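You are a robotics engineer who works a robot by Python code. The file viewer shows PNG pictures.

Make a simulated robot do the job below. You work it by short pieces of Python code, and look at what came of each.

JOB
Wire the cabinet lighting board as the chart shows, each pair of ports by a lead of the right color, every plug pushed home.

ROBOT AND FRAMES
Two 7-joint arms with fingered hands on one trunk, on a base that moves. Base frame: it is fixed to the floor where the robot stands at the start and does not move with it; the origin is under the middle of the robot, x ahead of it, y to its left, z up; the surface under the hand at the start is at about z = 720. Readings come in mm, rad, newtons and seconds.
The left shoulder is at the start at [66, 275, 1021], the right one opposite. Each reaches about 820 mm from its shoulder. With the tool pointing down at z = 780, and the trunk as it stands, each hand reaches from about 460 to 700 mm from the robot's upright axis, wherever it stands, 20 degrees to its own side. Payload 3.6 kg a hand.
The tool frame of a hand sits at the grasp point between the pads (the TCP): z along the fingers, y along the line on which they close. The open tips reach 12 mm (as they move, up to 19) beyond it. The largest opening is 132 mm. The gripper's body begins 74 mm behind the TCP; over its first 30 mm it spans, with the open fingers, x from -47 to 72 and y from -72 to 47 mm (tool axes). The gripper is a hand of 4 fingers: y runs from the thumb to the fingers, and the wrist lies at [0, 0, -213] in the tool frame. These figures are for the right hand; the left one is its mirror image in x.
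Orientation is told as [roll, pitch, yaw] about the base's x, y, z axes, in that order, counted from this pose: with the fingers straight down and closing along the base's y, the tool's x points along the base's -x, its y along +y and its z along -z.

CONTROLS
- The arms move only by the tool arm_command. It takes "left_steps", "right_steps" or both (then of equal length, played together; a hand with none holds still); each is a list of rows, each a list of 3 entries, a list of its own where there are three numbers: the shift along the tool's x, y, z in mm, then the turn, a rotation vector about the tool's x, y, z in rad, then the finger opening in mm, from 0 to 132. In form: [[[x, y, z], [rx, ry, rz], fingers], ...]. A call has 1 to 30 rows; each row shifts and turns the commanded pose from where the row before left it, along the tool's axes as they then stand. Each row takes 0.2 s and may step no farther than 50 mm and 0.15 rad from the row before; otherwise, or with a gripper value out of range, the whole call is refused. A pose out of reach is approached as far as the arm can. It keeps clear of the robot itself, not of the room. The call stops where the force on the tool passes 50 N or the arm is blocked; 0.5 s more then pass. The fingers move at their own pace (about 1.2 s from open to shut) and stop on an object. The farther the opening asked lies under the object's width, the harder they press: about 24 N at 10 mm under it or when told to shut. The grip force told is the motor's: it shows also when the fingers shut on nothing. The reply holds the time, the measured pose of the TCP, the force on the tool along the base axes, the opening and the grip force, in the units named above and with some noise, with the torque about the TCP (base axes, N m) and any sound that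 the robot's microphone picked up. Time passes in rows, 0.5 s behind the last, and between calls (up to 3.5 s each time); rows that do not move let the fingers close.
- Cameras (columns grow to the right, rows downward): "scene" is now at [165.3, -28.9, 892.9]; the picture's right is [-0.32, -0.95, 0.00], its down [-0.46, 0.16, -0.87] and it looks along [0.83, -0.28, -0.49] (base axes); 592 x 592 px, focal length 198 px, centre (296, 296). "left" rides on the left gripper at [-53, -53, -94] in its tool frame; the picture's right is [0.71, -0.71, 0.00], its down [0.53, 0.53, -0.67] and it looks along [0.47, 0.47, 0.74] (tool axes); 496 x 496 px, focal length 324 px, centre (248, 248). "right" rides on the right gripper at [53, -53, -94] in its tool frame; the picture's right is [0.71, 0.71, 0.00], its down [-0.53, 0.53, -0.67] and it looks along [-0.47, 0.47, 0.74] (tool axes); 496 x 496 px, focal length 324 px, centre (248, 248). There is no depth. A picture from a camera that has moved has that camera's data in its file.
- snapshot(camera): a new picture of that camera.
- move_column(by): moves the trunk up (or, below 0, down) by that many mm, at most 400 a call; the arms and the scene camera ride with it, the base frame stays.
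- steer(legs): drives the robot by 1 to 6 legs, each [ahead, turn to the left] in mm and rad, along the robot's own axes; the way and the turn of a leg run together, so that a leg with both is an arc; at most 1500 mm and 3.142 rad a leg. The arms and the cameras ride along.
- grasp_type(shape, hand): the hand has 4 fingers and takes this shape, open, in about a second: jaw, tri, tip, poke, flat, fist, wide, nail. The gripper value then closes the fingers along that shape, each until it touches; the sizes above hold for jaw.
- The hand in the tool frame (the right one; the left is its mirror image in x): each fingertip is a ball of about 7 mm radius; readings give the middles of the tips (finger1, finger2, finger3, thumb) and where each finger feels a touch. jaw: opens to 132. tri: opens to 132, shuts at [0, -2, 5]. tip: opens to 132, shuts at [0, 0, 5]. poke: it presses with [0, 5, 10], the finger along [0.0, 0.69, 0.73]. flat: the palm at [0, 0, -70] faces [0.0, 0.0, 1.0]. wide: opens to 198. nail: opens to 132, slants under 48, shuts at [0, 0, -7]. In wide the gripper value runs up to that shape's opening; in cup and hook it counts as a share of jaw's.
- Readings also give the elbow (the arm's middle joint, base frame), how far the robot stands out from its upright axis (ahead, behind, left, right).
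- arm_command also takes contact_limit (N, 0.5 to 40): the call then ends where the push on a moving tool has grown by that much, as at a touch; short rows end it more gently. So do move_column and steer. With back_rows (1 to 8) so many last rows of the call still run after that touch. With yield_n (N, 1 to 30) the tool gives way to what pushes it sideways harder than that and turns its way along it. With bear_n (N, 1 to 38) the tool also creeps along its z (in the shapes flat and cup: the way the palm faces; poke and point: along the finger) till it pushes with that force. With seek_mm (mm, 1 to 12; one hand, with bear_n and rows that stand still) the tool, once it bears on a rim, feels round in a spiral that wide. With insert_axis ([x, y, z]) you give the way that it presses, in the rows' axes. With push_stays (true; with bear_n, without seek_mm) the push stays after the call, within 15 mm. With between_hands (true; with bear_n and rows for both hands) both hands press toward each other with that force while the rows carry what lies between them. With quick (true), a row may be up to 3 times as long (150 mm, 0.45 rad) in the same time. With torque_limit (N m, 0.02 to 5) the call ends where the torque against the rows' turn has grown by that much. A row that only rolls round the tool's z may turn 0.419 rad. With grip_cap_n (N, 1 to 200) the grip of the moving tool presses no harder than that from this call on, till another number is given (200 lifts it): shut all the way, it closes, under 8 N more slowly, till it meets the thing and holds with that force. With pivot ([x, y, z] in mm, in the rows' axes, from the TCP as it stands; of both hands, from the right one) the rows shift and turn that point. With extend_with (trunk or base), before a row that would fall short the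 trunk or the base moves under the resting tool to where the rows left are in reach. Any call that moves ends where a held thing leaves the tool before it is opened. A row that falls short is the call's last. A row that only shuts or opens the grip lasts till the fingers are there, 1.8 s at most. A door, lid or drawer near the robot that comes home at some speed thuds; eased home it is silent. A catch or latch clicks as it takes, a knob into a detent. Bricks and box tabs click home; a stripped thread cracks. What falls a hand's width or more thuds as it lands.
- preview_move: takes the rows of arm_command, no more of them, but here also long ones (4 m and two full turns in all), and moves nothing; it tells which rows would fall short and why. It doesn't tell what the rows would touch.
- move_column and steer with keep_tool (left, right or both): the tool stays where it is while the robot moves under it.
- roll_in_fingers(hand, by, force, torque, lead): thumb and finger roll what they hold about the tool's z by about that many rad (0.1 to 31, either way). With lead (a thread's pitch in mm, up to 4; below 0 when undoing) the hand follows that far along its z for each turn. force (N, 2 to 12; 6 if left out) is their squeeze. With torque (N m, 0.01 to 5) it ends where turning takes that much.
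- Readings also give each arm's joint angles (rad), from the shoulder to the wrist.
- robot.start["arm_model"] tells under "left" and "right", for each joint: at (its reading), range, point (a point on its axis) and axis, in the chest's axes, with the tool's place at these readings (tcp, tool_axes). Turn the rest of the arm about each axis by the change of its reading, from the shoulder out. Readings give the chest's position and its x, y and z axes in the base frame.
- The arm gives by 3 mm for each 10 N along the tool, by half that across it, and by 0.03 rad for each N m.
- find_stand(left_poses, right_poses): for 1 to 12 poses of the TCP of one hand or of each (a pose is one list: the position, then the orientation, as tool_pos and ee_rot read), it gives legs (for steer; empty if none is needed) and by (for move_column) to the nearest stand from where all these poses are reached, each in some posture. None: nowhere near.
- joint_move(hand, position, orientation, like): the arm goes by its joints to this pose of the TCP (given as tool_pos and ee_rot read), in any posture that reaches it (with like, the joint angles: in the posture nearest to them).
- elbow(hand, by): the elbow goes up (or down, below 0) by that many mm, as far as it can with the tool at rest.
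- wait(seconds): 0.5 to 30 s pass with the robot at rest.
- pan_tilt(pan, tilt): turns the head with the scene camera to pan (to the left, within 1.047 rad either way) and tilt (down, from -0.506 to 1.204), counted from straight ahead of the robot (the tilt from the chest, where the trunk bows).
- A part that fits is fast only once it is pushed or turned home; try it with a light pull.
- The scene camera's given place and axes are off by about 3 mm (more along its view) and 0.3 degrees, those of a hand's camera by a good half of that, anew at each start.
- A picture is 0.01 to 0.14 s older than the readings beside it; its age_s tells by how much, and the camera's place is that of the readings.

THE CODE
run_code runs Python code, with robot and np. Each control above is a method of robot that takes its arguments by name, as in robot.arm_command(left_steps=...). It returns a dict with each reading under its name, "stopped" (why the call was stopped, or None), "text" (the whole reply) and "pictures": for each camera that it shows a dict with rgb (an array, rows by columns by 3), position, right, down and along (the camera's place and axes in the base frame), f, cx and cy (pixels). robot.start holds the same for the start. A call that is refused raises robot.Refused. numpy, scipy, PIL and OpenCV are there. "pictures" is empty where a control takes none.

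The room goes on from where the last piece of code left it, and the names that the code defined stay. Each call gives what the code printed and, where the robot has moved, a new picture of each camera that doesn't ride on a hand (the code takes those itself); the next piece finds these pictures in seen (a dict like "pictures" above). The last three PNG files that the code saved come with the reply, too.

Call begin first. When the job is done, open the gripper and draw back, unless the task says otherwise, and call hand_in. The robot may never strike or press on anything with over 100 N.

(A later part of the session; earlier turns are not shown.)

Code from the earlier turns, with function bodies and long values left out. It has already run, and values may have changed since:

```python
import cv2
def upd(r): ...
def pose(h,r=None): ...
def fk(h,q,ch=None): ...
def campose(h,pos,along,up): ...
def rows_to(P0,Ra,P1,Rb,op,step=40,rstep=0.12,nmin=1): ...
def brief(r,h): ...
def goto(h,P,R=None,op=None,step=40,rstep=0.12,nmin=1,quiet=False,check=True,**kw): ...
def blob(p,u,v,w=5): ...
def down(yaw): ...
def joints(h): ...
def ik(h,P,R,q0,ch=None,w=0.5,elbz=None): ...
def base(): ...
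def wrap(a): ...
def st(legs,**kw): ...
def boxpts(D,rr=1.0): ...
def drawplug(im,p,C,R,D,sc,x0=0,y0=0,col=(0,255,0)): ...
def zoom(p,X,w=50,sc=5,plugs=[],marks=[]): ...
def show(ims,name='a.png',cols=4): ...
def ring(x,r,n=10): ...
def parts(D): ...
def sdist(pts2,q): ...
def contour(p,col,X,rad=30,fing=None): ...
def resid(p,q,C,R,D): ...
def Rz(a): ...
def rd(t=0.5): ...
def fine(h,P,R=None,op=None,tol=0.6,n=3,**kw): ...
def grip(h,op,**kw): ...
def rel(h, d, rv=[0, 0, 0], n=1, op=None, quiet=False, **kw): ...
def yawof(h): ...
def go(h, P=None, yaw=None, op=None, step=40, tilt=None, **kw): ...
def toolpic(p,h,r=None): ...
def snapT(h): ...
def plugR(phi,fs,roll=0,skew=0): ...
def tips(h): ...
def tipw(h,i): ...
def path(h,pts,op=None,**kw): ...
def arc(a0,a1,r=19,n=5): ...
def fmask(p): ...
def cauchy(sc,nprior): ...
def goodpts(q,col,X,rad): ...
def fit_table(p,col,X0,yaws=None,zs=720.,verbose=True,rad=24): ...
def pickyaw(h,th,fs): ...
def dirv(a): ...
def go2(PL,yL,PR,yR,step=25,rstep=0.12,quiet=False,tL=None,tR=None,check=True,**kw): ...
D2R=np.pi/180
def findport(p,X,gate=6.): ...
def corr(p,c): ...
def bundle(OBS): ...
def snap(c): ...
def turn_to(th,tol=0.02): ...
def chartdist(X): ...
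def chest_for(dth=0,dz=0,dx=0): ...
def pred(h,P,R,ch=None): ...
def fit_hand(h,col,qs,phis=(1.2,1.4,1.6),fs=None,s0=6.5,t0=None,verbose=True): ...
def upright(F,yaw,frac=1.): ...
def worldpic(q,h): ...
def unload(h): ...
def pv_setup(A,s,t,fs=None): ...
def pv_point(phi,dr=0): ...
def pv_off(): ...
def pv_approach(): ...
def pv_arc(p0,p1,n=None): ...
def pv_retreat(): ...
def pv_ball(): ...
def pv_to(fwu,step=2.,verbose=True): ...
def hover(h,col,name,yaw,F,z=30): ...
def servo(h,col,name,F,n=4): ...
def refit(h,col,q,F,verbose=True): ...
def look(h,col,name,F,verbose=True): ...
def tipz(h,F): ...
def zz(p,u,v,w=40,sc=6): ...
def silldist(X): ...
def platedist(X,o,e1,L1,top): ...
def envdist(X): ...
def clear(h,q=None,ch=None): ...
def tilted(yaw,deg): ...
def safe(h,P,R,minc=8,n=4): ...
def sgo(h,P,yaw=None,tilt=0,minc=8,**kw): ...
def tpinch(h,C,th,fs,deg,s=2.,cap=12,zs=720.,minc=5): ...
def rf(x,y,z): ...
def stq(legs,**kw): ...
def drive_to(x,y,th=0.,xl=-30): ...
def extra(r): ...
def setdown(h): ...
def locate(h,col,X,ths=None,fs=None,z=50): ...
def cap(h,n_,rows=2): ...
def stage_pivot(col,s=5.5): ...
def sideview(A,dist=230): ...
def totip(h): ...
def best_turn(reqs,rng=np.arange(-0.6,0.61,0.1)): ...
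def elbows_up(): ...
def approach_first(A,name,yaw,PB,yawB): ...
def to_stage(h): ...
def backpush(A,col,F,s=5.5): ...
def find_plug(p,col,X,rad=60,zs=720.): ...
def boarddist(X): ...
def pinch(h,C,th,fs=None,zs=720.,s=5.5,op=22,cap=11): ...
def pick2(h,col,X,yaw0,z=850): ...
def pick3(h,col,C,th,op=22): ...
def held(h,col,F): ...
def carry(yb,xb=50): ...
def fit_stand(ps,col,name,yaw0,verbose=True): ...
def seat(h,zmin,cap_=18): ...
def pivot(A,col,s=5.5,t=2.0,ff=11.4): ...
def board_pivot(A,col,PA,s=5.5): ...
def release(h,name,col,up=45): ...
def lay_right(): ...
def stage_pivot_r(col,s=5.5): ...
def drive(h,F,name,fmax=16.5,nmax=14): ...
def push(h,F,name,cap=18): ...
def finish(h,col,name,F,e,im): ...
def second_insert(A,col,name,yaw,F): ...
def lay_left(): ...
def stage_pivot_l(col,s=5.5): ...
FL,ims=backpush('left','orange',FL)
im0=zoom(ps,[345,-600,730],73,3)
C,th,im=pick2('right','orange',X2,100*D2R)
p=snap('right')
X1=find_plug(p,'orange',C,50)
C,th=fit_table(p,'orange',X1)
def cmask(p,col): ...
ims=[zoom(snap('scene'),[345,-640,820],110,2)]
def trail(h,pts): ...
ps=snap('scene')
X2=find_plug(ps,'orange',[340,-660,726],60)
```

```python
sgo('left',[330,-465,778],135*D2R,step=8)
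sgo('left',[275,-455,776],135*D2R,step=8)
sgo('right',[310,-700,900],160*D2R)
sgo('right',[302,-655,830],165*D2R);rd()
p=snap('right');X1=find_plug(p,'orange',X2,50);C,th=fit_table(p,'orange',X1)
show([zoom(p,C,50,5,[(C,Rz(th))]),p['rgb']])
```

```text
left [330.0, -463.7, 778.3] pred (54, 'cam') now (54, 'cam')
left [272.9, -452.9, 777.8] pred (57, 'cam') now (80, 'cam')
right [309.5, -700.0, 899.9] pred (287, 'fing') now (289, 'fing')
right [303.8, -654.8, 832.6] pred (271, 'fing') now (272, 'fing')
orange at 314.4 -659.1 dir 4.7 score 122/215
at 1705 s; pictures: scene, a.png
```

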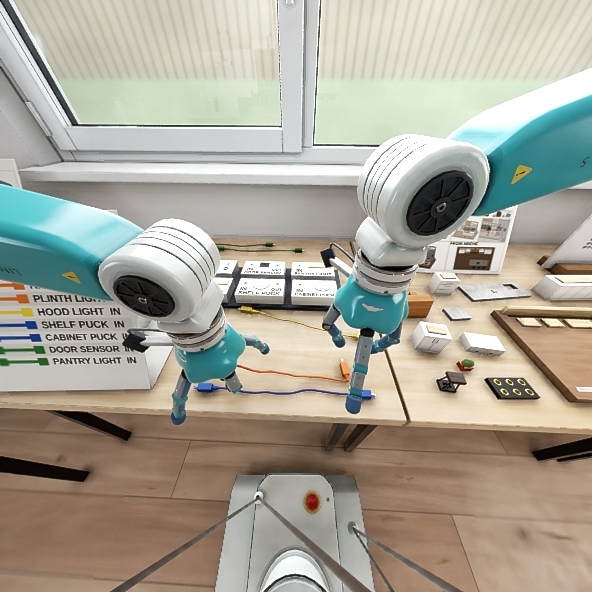

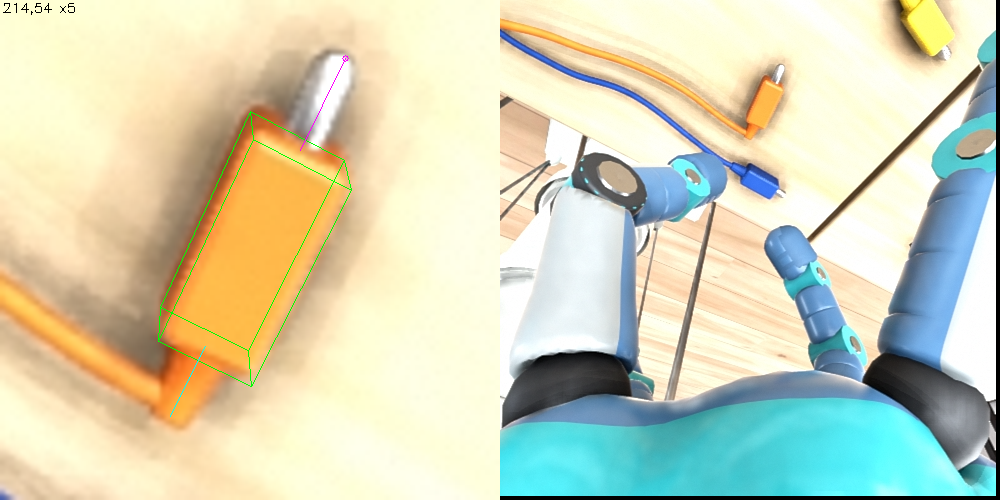

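```python
FR,ims=pick3('right','orange',C,th,op=21)
sgo('right',[320,-655,830],None,step=12)
sgo('left',[330,-465,830],135*D2R,step=12)
sgo('right',[335,-655,835],110*D2R,step=12);sgo('right',[335,-655,835],50*D2R,step=12)
FR=held('right','orange',FR);FL=held('left','orange',FL)
show(ims+[snap('right')['rgb'],snap('left')['rgb']],'b.png')
```

```text
right [307.8, -659.8, 830.1] pred (263, 'cam') now (264, 'cam')
right [308.2, -658.0, 773.2] pred (257, 'fing') now (258, 'fing')
orange at 314.8 -659.8 dir 5.6 score 120/174
right pos [308.6, -659.1, 732.9] rot [0.004, -0.003, -3.041] F [0.1, 1.0, 3.5] op 21.3 gf 0.0 elb [291.7, -903.1, 1096.9] stop stopped in row 7 (right hand): the force on the tool changed by as much as was asked; the commanded pose now lies on the row's line, as far along as the tool got
down [308.6, -659.1, 732.9] target [ 309.3 -660.3  730. ] [None, [1.3, 15.7, 13.2], None, [0.9, -17.6, 12.9]]
right pos [308.3, -659.2, 733.0] rot [0.004, -0.003, -3.043] F [0.1, -0.1, -0.2] op 11.1 gf 10.9 elb [291.7, -903.1, 1096.9] stop None
  tips [[88.3, -0.5, -4.3], [-0.3, 10.1, 4.2], [-84.8, -0.3, -0.5], [0.1, -10.8, 4.8]] [None, [-0.7, 6.5, 4.6], None, [0.3, -7.1, 4.0]]
right phi 1.0 s 7.1 w -0.2 t 0.2 roll -2.1 skew 0.5 score 119/238 mid [-0.4  0.2  4.4] axis [1.    0.009 0.018] tip [29.6  0.3  5.1]
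right [321.0, -656.3, 831.5] pred (257, 'cam') now (258, 'cam')
left [329.2, -465.8, 830.8] pred (68, 'cam') now (70, 'cam')
right [333.5, -654.5, 833.2] pred (258, 'fing') now (258, 'fing')
right [334.5, -656.1, 834.9] pred (252, 'fing') now (275, 'fing')
right refit phi 3.4 s 7.1 t -0.3 skew 1.9 score 127 (was 119) tip [29.6  0.8  5.9]
left refit phi 80.8 s 5.6 t -3.8 skew -3.5 score 89 (was 76) tip [-1.1 -2.  32.7]
at 1726 s; pictures: scene, b.png
```

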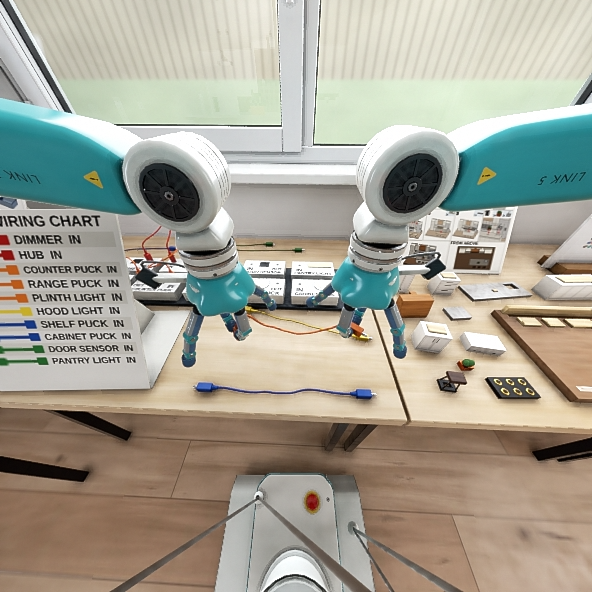

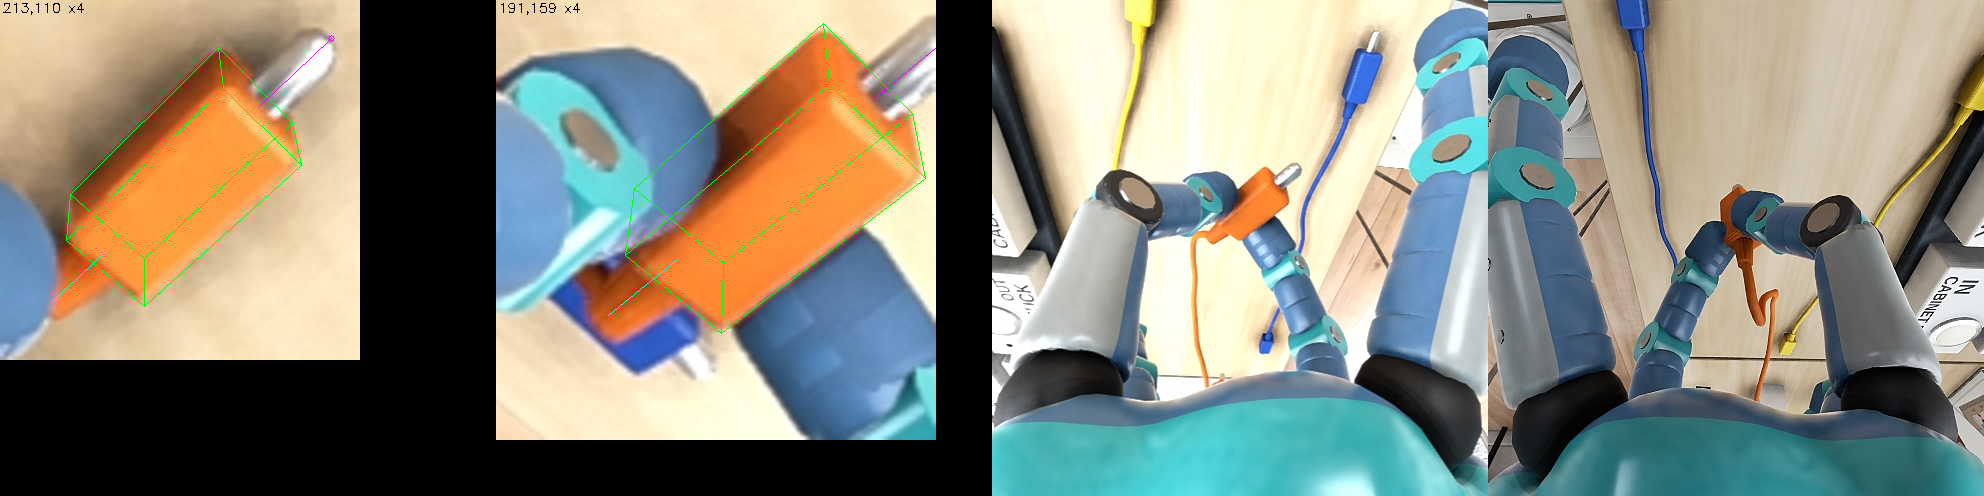

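```python
carry(-70,45)
FR=held('right','orange',FR)
approach_first('left','plinthIN',135*D2R,[565,-135,900],45*D2R)
FL=held('left','orange',FL)
hover('left','orange','plinthIN',135*D2R,FL)
FL,e,im=servo('left','orange','plinthIN',FL)
ok=finish('left','orange','plinthIN',FL,e,im)
```

```text
elbows [315.4, -217.3, 1278.2] [314.8, -907.7, 1276.0]
base [ 47.4  -43.6    0.01]
right refit phi 4.6 s 6.5 t -0.8 skew 1.8 score 114 (was 127) tip [29.1  0.5  6. ]
turn -0.2 [((37, 'fore'), 0.0, 1.28), ((86, 'hand'), 0.0, 0.85)]
base [ 48.9   -32.     -0.193] (127, 'fing') (113, 'fing')
(72, 'hand') (83, 'hand')
left refit phi 80.7 s 6.4 t -4.8 skew -3.0 score 92 (was 89) tip [-0.3 -1.9 33.7]
pred ((32, 'fore'), 0.0, 1.47)
clear (45, 'fore') (84, 'hand')
left refit phi 82.5 s 7.8 t -5.2 skew -1.3 score 88 (was 92) tip [ 0.9 -1.  35.1]
  hole seen [550.2  35.4 762. ] tip [552.   35.9 773.2] err [ -1.8  -0.5 -11.2] axis [ 0.01 -0.04 -1.  ]
  hole seen [550.8  34.1 762. ] tip [550.2  35.  773.9] err [  0.6  -0.9 -11.9] axis [ 0.01 -0.04 -1.  ]
  hole seen [550.9  35.6 762. ] tip [551.6  34.  771.4] err [-0.6  1.7 -9.4] axis [ 0.   -0.04 -1.  ]
  hole seen [551.  35. 762.] tip [550.9  36.1 771.2] err [ 0.1 -1.  -9.2] axis [ 0.   -0.03 -1.  ]
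first depth 2.6 [-0.33, 0.56, 1.02]
['3.6/-0.1,0.8,2.2', '4.9/-0.1,1.1,3.9', '6.0/-0.1,1.1,4.4', '6.9/-0.4,1.6,6.2', '7.0/-0.6,1.5,9.2', '9.9/-1.7,1.5,10.2', '11.7/-1.6,1.9,8.0 snap', '13.2/-1.6,1.4,9.6', '13.0/-1.3,2.7,13.6'] snap True
unloaded [-1.84 -1.46  0.14] [547.7, 40.0, 784.5]
plinthIN tilt [-0.8  0.9] yaw 122 gap 1.6 off [-1.8 -1.1] score 102
(56, 'hand') ['driverOUT', 'dimIN', 'dimOUT', 'hubIN', 'counterIN', 'hubA', 'counterOUT', 'rangeIN', 'plinthIN']
at 1785 s; pictures: scene, a.png
```

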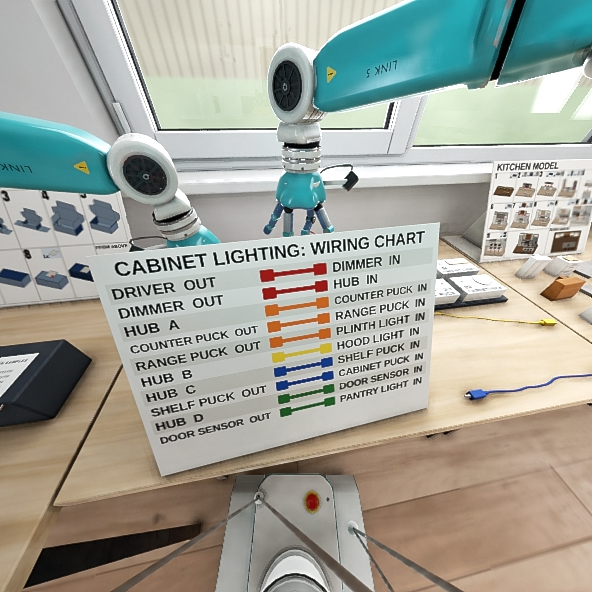

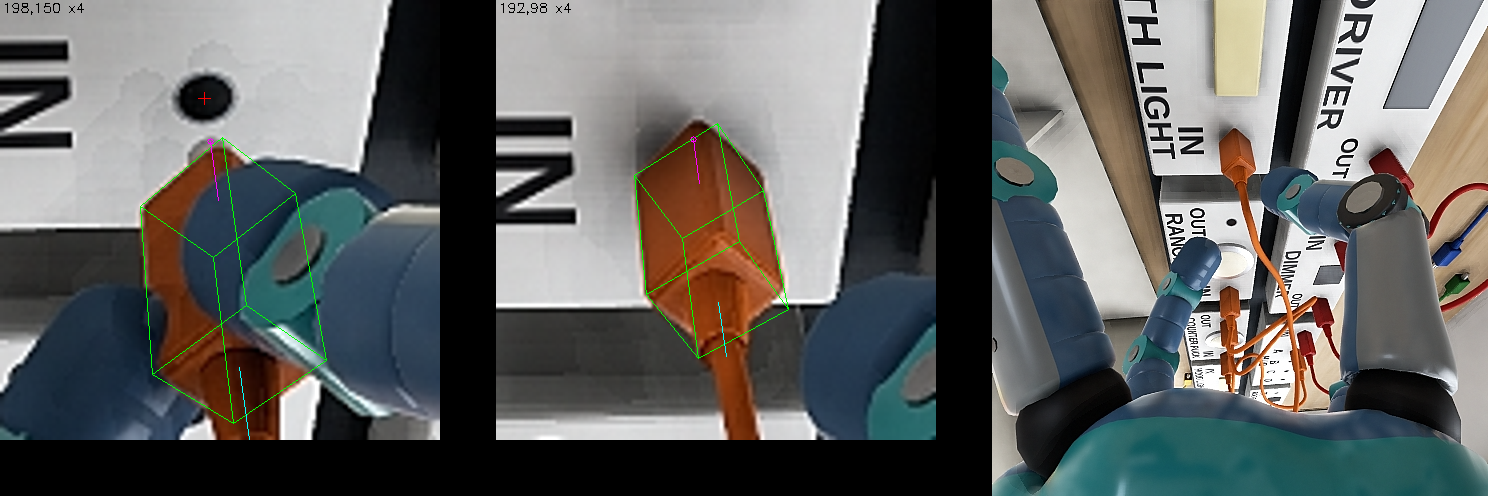

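```python
import inspect
rel('left',[4,0,40],n=4,contact_limit=4)
print(pose('left'),pose('right'),base())
```

```text
left pos [552.6, 41.5, 870.8] rot [0.049, 0.165, 2.358] F [0.0, -0.2, -0.3] op 28.9 gf 0.0 elb [426.1, 338.1, 1142.9] stop None
(array([552.6,  41.5, 870.8]), array([[ 0.699, -0.711,  0.082],
       [-0.696, -0.702, -0.15 ],
       [ 0.164,  0.048, -0.985]])) (array([ 563.5, -137. ,  902.1]), array([[-0.709, -0.705,  0.001],
       [-0.705,  0.709,  0.001],
       [-0.002,  0.   , -1.   ]])) [ 48.9   -32.     -0.193]
at 1787 s; pictures: scene
```

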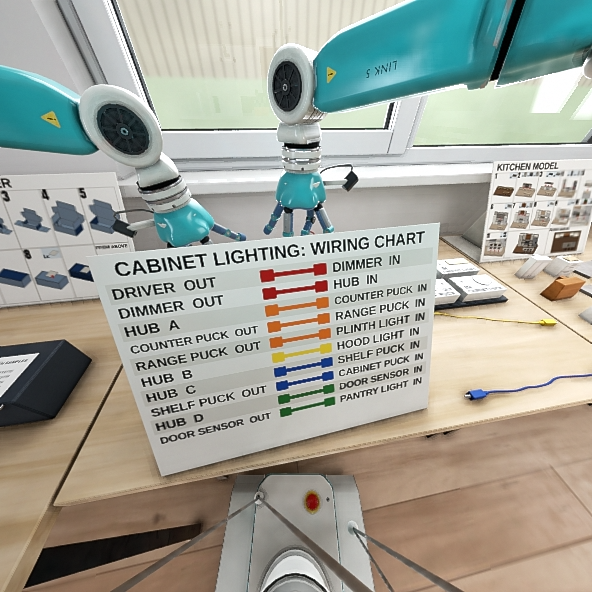

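```python
shown={'board_pivot','second_insert','finish','hover','servo','held','backpush','pick2','pick3','carry','approach_first','to_stage','lay_right','lay_left','stage_pivot_r','stage_pivot_l'}
import types
names=[k for k,v in globals().items() if isinstance(v,types.FunctionType) and k not in shown and not k.startswith('_')]
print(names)
src={}
for k in names:
    try: src[k]=inspect.getsource(globals()[k])
    except Exception as ex: src[k]='# no src '+k
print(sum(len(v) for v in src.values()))
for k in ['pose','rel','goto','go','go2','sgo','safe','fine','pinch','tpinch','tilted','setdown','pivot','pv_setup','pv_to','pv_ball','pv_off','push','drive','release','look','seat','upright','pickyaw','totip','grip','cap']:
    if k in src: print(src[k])
```

```text
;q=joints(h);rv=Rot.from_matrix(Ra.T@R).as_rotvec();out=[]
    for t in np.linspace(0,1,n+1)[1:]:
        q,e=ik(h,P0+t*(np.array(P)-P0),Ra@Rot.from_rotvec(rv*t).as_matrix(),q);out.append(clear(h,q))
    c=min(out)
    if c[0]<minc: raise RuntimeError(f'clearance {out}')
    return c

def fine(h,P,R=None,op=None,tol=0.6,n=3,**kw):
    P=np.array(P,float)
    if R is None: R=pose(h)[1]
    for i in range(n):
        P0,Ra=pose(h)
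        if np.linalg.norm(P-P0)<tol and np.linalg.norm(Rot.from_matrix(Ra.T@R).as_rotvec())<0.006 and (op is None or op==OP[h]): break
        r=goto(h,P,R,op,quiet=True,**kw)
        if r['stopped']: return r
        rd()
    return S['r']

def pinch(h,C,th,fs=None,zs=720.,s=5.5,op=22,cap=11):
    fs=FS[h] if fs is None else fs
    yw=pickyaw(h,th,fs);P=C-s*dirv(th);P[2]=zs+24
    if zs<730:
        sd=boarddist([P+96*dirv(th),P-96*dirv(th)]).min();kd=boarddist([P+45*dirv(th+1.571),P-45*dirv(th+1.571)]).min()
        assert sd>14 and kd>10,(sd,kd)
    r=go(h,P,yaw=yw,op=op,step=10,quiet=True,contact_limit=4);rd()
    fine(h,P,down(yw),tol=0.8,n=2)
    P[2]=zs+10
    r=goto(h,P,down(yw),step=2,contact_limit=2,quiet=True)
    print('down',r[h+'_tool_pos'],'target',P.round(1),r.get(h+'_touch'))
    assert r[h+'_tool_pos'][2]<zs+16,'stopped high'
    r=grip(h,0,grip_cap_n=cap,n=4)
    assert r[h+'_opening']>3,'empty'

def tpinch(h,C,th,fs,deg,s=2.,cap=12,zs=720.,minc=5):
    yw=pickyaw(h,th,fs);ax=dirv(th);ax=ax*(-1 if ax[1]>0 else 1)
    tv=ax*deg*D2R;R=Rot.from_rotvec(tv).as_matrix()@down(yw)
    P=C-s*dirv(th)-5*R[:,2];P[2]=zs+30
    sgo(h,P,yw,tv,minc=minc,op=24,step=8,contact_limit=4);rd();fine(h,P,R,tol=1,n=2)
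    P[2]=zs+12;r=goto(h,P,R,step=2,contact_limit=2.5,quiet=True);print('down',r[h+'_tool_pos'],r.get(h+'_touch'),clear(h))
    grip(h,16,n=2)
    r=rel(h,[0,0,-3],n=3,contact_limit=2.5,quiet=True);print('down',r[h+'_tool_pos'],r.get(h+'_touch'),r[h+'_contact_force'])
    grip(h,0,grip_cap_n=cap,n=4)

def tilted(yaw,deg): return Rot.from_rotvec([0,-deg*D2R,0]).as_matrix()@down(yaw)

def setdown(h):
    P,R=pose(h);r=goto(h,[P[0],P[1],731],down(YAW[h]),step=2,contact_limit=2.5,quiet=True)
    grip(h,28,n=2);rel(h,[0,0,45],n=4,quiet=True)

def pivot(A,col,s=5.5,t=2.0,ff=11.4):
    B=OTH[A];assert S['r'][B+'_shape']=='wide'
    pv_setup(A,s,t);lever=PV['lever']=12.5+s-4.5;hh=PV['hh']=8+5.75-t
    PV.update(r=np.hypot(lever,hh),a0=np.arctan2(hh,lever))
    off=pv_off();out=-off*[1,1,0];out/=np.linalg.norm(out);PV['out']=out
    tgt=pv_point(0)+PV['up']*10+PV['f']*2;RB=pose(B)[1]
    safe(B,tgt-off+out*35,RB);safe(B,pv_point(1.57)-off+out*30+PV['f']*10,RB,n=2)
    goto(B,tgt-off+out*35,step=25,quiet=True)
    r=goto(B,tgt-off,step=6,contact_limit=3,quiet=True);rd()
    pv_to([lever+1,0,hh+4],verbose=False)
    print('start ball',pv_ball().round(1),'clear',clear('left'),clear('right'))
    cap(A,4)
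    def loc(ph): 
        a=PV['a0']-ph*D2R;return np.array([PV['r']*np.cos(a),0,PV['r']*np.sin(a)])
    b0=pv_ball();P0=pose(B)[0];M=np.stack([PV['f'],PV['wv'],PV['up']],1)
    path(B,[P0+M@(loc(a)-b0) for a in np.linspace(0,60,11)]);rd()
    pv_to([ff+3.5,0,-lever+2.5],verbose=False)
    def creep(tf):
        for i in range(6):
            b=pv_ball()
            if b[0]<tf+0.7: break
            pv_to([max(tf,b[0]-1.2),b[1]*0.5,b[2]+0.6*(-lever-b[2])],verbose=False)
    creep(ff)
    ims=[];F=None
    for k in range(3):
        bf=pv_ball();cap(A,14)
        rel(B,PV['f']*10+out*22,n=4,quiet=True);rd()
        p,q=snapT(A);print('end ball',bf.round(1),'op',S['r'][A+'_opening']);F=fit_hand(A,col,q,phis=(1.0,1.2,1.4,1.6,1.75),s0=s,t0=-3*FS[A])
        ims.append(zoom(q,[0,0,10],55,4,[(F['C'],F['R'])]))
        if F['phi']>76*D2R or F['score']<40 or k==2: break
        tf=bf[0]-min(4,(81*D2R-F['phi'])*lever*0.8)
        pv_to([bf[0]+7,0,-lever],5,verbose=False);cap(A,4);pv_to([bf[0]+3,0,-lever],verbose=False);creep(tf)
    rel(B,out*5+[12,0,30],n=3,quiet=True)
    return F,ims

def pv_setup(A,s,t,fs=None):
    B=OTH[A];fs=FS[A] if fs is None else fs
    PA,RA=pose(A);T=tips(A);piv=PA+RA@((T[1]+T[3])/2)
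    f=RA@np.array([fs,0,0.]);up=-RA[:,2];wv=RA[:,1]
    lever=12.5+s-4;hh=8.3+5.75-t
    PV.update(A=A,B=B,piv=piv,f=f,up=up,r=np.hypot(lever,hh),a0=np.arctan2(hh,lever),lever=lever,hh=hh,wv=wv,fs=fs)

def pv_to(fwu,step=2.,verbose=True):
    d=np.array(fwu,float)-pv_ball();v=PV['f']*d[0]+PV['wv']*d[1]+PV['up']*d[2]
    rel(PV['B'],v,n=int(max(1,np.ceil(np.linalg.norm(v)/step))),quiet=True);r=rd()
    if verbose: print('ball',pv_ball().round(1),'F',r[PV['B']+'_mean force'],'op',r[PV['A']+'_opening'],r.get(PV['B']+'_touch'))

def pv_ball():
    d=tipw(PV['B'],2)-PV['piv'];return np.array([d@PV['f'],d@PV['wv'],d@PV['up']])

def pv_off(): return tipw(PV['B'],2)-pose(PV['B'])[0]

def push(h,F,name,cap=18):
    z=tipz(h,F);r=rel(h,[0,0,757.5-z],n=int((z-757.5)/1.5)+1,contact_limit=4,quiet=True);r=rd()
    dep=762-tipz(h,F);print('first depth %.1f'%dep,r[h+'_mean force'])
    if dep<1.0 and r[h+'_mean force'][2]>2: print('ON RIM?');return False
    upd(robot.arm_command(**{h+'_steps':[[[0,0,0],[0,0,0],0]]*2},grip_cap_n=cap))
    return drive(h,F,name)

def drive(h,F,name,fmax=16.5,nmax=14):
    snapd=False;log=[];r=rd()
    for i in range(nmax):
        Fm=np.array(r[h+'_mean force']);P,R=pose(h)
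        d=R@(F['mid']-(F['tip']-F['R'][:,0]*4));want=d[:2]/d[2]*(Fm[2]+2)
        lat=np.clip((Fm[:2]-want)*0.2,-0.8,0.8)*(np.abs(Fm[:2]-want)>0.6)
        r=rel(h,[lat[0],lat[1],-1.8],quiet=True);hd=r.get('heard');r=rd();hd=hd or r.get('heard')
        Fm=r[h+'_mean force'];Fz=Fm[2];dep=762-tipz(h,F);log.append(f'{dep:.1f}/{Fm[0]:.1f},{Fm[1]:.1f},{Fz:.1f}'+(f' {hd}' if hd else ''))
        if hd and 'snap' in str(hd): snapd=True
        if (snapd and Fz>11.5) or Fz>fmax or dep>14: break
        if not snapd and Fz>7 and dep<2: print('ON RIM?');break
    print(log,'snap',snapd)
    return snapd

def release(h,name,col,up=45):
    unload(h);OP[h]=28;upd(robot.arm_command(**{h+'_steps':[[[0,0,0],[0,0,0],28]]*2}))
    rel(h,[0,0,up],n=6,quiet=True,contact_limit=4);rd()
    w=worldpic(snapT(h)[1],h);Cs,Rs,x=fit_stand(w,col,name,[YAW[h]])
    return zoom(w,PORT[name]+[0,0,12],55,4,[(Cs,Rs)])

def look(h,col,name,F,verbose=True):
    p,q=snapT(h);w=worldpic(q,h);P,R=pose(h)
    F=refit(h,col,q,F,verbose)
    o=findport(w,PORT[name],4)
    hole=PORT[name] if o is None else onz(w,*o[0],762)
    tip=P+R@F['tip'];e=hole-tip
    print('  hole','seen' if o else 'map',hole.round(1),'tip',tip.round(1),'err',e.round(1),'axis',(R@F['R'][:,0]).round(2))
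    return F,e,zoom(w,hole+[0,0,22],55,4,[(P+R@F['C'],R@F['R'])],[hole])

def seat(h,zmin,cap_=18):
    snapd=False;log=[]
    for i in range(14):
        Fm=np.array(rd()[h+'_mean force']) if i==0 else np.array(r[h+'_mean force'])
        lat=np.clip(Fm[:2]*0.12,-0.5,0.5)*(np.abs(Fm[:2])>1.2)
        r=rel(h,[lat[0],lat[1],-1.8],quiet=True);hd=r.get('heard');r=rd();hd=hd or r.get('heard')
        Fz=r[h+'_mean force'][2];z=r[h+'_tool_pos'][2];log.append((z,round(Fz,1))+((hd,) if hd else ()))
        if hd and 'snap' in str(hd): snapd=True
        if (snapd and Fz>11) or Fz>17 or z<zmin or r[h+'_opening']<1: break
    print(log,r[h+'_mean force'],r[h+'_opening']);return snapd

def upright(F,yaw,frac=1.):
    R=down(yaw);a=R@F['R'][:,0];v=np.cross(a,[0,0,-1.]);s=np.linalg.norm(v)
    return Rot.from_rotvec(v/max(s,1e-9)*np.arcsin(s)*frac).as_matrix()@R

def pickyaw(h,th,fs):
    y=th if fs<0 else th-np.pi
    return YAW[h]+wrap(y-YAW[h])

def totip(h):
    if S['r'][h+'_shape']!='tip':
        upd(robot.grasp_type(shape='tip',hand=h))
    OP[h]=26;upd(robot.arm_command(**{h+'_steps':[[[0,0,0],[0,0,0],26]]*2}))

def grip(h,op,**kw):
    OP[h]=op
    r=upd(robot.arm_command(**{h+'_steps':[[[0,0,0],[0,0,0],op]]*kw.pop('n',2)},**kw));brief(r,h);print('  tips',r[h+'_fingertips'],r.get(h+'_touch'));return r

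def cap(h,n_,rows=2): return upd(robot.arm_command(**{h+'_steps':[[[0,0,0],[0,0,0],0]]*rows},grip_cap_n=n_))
at 1787 s; pictures: none, as the robot has not moved
```

```python
FR,ims=board_pivot('right','orange',[622,-60,930],6.3)
show(ims); print(FR['phi']/D2R,FR['score'],FR['tip'])
```

```text
left [555.6, 54.8, 937.5] pred (58, 'fing') now (57, 'fing')
left [558.8, 80.7, 952.6] pred (59, 'fing') now (74, 'fing')
turn 0.4 [((109, 'cam'), 0.0, 1.06), ((63, 'hand'), 0.0, 1.01)]
base [ 48.8   -56.2     0.208] (69, 'fing') (80, 'hand')
left [557.0, 108.6, 953.5] pred (75, 'fing') now (85, 'hand')
right [560.2, -123.1, 928.6] pred (81, 'fing') now (80, 'fing')
right [622.5, -58.4, 932.3] pred (86, 'fing') now (109, 'cam')
start ball [12.3 -0.4 12.3] clear (37, 'fing') (109, 'cam')
end ball [ 12.   -0.1 -11.3] op 8.3
right phi 80.7 s 3.6 w -0.4 t 2.4 roll -2.4 skew -7.4 score 93/279 mid [0.  0.4 4. ] axis [ 0.161 -0.129  0.979] tip [ 1.9 -3.3 30.4]
80.65830035405867 92.85374505668469 [ 1.872 -3.338 30.367]
at 1817 s; pictures: scene, a.png
```

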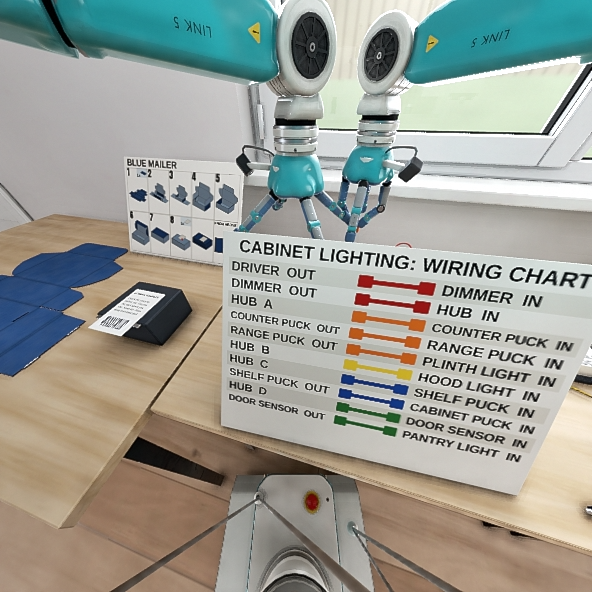

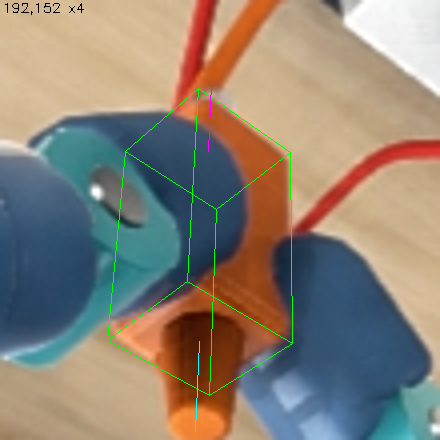

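```python
FR,e,im=second_insert('right','orange','rangeOUT',45*D2R,FR)
show([im,snap('right')['rgb']]);print(e,clear('right'))
```

```text
left [564.2, 99.9, 975.5] pred (25, 'fing') now (38, 'fing')
left [533.4, 229.8, 1092.5] pred (44, 'fing') now (126, 'fing')
turn 0.2 [((52, 'fore'), 0.0, 1.48), ((121, 'fing'), 0.0, 1.22)]
base [ 48.4   -64.9     0.405] (124, 'fing') (107, 'cam')
right refit phi 80.0 s 3.4 t 2.1 skew -7.1 score 85 (was 93) tip [ 2.5 -3.3 30.1]
pred ((47, 'fore'), 0.0, 1.48)
clear (124, 'fing') (55, 'fore')
right refit phi 77.5 s 3.4 t 3.3 skew -6.5 score 59 (was 85) tip [ 2.5 -3.3 30.2]
  hole seen [549.2 -25.  762. ] tip [549.6 -21.9 772.2] err [ -0.3  -3.  -10.2] axis [-0.04 -0.03 -1.  ]
  hole seen [549.6 -23.4 762. ] tip [549.9 -23.5 772.3] err [ -0.3   0.1 -10.3] axis [-0.03 -0.04 -1.  ]
[ -0.259   0.118 -10.326] (55, 'fore')
at 1830 s; pictures: scene, a.png
```

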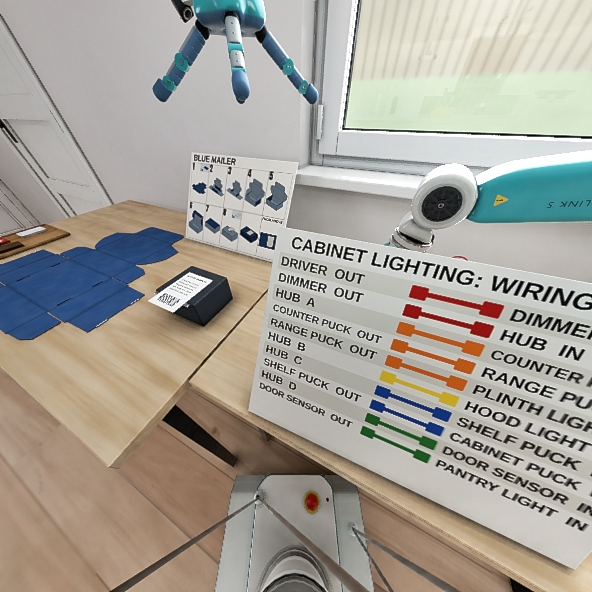

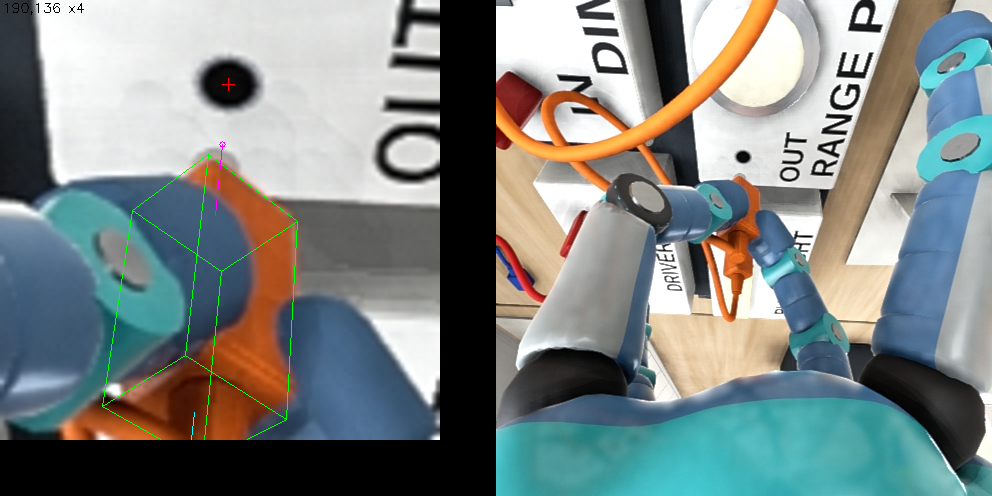

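```python
ok=finish('right','orange','rangeOUT',FR,e,im)
```

```text
first depth 1.6 [-0.5, -0.72, 3.73]
['3.4/-0.6,-0.6,5.6', '3.8/-1.2,-0.7,7.8', '5.2/-0.8,-1.2,10.0', '5.4/-0.9,-1.0,10.6', '10.0/-0.5,-1.4,8.2 snap', '10.3/-0.8,-2.5,11.1', '8.7/-1.1,-2.2,11.9'] snap True
unloaded [0.39 1.42 1.69] [547.6, -28.0, 784.3]
rangeOUT tilt [-1.5  0.7] yaw 51 gap -1.6 off [-1.6  0.5] score 113
(61, 'hand') ['driverOUT', 'dimIN', 'dimOUT', 'hubIN', 'counterIN', 'hubA', 'counterOUT', 'rangeIN', 'plinthIN', 'rangeOUT']
at 1847 s; pictures: scene, a.png
```

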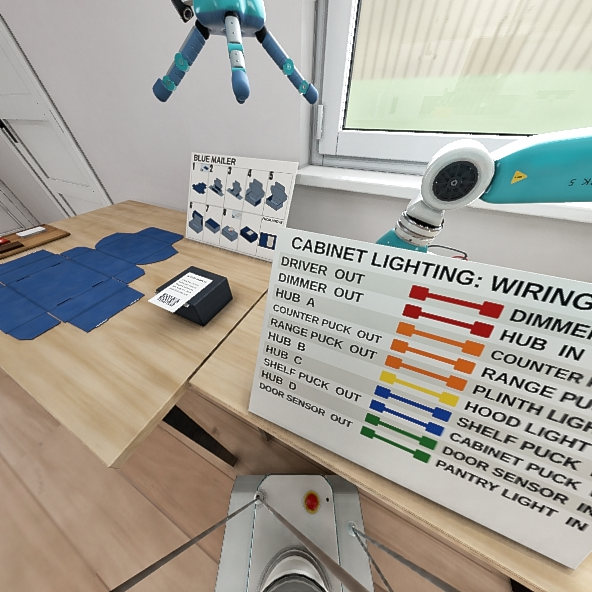

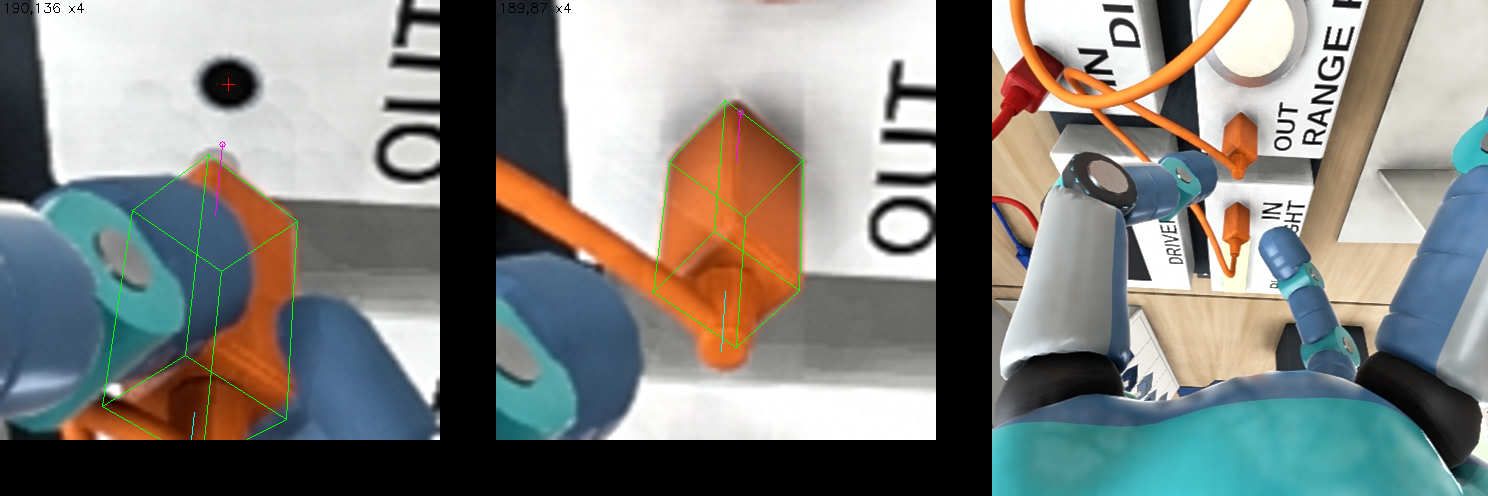

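```python
rel('right',[0,0,60],n=6,contact_limit=3)
a=snap('right')['rgb']
rel('right',[8,0,70],n=6,contact_limit=3)
b=snap('right')['rgb'];show([a,b])
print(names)
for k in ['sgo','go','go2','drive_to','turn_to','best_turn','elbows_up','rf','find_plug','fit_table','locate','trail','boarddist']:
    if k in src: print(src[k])
```

```text
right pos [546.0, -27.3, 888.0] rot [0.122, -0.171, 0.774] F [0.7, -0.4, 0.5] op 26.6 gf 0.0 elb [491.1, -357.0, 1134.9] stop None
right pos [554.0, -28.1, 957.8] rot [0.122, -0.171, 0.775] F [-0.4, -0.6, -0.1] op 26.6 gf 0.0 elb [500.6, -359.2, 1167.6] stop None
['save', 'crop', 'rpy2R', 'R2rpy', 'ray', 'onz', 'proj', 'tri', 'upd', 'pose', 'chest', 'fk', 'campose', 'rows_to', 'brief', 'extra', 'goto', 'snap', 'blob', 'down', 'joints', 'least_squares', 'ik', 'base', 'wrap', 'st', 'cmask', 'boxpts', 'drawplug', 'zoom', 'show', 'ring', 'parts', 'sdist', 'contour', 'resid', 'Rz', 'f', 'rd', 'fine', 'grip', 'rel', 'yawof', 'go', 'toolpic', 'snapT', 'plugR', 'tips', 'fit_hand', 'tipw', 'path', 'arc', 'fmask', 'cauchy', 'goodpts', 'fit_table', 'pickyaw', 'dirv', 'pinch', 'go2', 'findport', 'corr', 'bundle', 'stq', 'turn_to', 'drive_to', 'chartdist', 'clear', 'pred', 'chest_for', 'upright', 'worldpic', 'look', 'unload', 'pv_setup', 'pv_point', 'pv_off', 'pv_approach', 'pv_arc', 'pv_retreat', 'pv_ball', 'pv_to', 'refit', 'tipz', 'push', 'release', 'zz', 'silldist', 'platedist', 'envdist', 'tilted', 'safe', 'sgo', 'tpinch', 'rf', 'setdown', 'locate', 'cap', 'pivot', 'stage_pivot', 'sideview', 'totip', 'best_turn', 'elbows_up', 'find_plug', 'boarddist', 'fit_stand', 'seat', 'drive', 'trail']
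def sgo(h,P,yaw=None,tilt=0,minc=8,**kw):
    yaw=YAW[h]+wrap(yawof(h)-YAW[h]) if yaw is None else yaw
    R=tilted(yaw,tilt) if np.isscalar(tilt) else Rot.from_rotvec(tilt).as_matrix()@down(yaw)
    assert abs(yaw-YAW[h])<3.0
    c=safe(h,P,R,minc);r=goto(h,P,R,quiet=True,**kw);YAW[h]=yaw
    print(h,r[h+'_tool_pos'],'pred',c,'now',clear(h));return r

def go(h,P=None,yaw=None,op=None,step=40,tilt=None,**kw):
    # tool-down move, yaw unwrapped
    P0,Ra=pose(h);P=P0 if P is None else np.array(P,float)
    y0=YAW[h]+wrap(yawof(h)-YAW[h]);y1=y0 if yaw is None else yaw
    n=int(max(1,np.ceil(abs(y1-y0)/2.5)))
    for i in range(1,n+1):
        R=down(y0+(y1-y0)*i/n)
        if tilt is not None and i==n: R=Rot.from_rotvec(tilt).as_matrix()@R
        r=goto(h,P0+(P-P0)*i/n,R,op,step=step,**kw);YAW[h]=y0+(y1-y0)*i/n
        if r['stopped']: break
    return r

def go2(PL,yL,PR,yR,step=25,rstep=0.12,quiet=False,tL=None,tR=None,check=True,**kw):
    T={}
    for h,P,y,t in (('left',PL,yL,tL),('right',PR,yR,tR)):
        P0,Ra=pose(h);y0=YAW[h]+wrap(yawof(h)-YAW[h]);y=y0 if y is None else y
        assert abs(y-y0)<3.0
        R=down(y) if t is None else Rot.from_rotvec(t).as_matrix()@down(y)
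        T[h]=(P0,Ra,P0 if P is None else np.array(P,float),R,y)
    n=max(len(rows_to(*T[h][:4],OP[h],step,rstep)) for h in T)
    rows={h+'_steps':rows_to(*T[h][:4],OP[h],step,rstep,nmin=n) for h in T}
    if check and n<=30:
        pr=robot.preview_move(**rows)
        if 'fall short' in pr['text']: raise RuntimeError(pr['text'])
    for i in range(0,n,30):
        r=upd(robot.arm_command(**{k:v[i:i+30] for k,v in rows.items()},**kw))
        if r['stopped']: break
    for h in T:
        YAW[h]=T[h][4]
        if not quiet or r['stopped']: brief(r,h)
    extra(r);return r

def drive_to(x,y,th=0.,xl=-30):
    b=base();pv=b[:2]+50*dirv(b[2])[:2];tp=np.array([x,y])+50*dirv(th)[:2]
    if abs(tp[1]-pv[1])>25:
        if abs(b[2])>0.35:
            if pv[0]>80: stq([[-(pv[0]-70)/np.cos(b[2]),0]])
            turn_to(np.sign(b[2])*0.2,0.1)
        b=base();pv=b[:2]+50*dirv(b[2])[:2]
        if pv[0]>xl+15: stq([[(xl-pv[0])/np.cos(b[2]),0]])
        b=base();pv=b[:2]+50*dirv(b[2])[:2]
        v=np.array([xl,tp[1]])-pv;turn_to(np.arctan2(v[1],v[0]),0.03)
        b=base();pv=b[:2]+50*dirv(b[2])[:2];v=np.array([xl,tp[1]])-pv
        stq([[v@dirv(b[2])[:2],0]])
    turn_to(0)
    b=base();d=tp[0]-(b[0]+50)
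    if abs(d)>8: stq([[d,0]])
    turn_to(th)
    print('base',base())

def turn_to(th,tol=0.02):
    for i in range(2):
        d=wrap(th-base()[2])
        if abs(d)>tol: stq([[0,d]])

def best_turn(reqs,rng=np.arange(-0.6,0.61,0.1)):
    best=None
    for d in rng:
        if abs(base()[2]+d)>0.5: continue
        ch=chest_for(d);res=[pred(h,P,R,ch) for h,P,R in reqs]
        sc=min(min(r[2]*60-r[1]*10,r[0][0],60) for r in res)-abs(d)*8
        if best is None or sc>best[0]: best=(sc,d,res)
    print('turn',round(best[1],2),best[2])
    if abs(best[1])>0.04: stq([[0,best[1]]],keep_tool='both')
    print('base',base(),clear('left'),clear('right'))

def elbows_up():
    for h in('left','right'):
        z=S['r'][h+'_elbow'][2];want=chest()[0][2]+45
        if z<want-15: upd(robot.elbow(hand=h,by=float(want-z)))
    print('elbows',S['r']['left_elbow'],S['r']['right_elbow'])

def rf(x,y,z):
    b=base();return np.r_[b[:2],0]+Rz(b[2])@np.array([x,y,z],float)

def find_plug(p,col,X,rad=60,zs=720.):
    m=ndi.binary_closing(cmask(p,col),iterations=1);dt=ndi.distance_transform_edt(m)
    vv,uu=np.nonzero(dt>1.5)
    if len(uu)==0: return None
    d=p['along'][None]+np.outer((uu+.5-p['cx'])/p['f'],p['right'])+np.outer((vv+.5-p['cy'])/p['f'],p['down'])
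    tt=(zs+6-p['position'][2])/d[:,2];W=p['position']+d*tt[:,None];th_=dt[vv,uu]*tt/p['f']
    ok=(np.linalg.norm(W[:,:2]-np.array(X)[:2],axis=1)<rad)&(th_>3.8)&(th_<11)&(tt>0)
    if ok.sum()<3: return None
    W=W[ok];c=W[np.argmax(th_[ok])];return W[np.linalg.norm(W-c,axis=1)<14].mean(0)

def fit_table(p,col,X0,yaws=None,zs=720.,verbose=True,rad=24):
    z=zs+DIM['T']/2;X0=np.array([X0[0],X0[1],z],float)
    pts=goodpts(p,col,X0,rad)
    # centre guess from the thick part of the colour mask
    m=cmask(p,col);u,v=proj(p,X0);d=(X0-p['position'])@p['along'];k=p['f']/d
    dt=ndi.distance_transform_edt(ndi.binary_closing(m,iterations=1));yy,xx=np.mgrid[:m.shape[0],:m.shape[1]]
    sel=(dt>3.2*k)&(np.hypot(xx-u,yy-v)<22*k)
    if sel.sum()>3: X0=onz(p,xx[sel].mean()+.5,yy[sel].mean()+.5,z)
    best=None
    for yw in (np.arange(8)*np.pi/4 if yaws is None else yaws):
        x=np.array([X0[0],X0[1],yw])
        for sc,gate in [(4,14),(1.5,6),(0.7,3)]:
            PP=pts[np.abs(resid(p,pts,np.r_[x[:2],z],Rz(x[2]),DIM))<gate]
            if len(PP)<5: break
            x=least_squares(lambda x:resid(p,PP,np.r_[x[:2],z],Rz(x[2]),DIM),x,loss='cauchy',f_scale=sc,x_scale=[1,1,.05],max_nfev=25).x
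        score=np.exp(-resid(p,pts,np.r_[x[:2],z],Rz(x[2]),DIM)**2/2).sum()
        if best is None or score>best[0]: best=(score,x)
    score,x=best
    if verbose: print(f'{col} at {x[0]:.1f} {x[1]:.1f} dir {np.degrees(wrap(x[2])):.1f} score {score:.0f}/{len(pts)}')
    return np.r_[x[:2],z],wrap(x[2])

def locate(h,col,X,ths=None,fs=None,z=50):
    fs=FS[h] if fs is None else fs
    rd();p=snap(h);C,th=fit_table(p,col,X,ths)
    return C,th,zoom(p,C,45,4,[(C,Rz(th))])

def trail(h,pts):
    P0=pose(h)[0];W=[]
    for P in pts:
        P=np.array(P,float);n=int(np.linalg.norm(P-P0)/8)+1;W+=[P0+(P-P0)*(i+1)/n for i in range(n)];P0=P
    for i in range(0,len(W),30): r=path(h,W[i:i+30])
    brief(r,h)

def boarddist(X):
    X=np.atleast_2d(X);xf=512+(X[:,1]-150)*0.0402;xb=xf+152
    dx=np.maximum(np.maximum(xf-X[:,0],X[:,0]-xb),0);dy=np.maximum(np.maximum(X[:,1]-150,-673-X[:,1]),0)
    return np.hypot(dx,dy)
at 1853 s; pictures: scene, a.png
```

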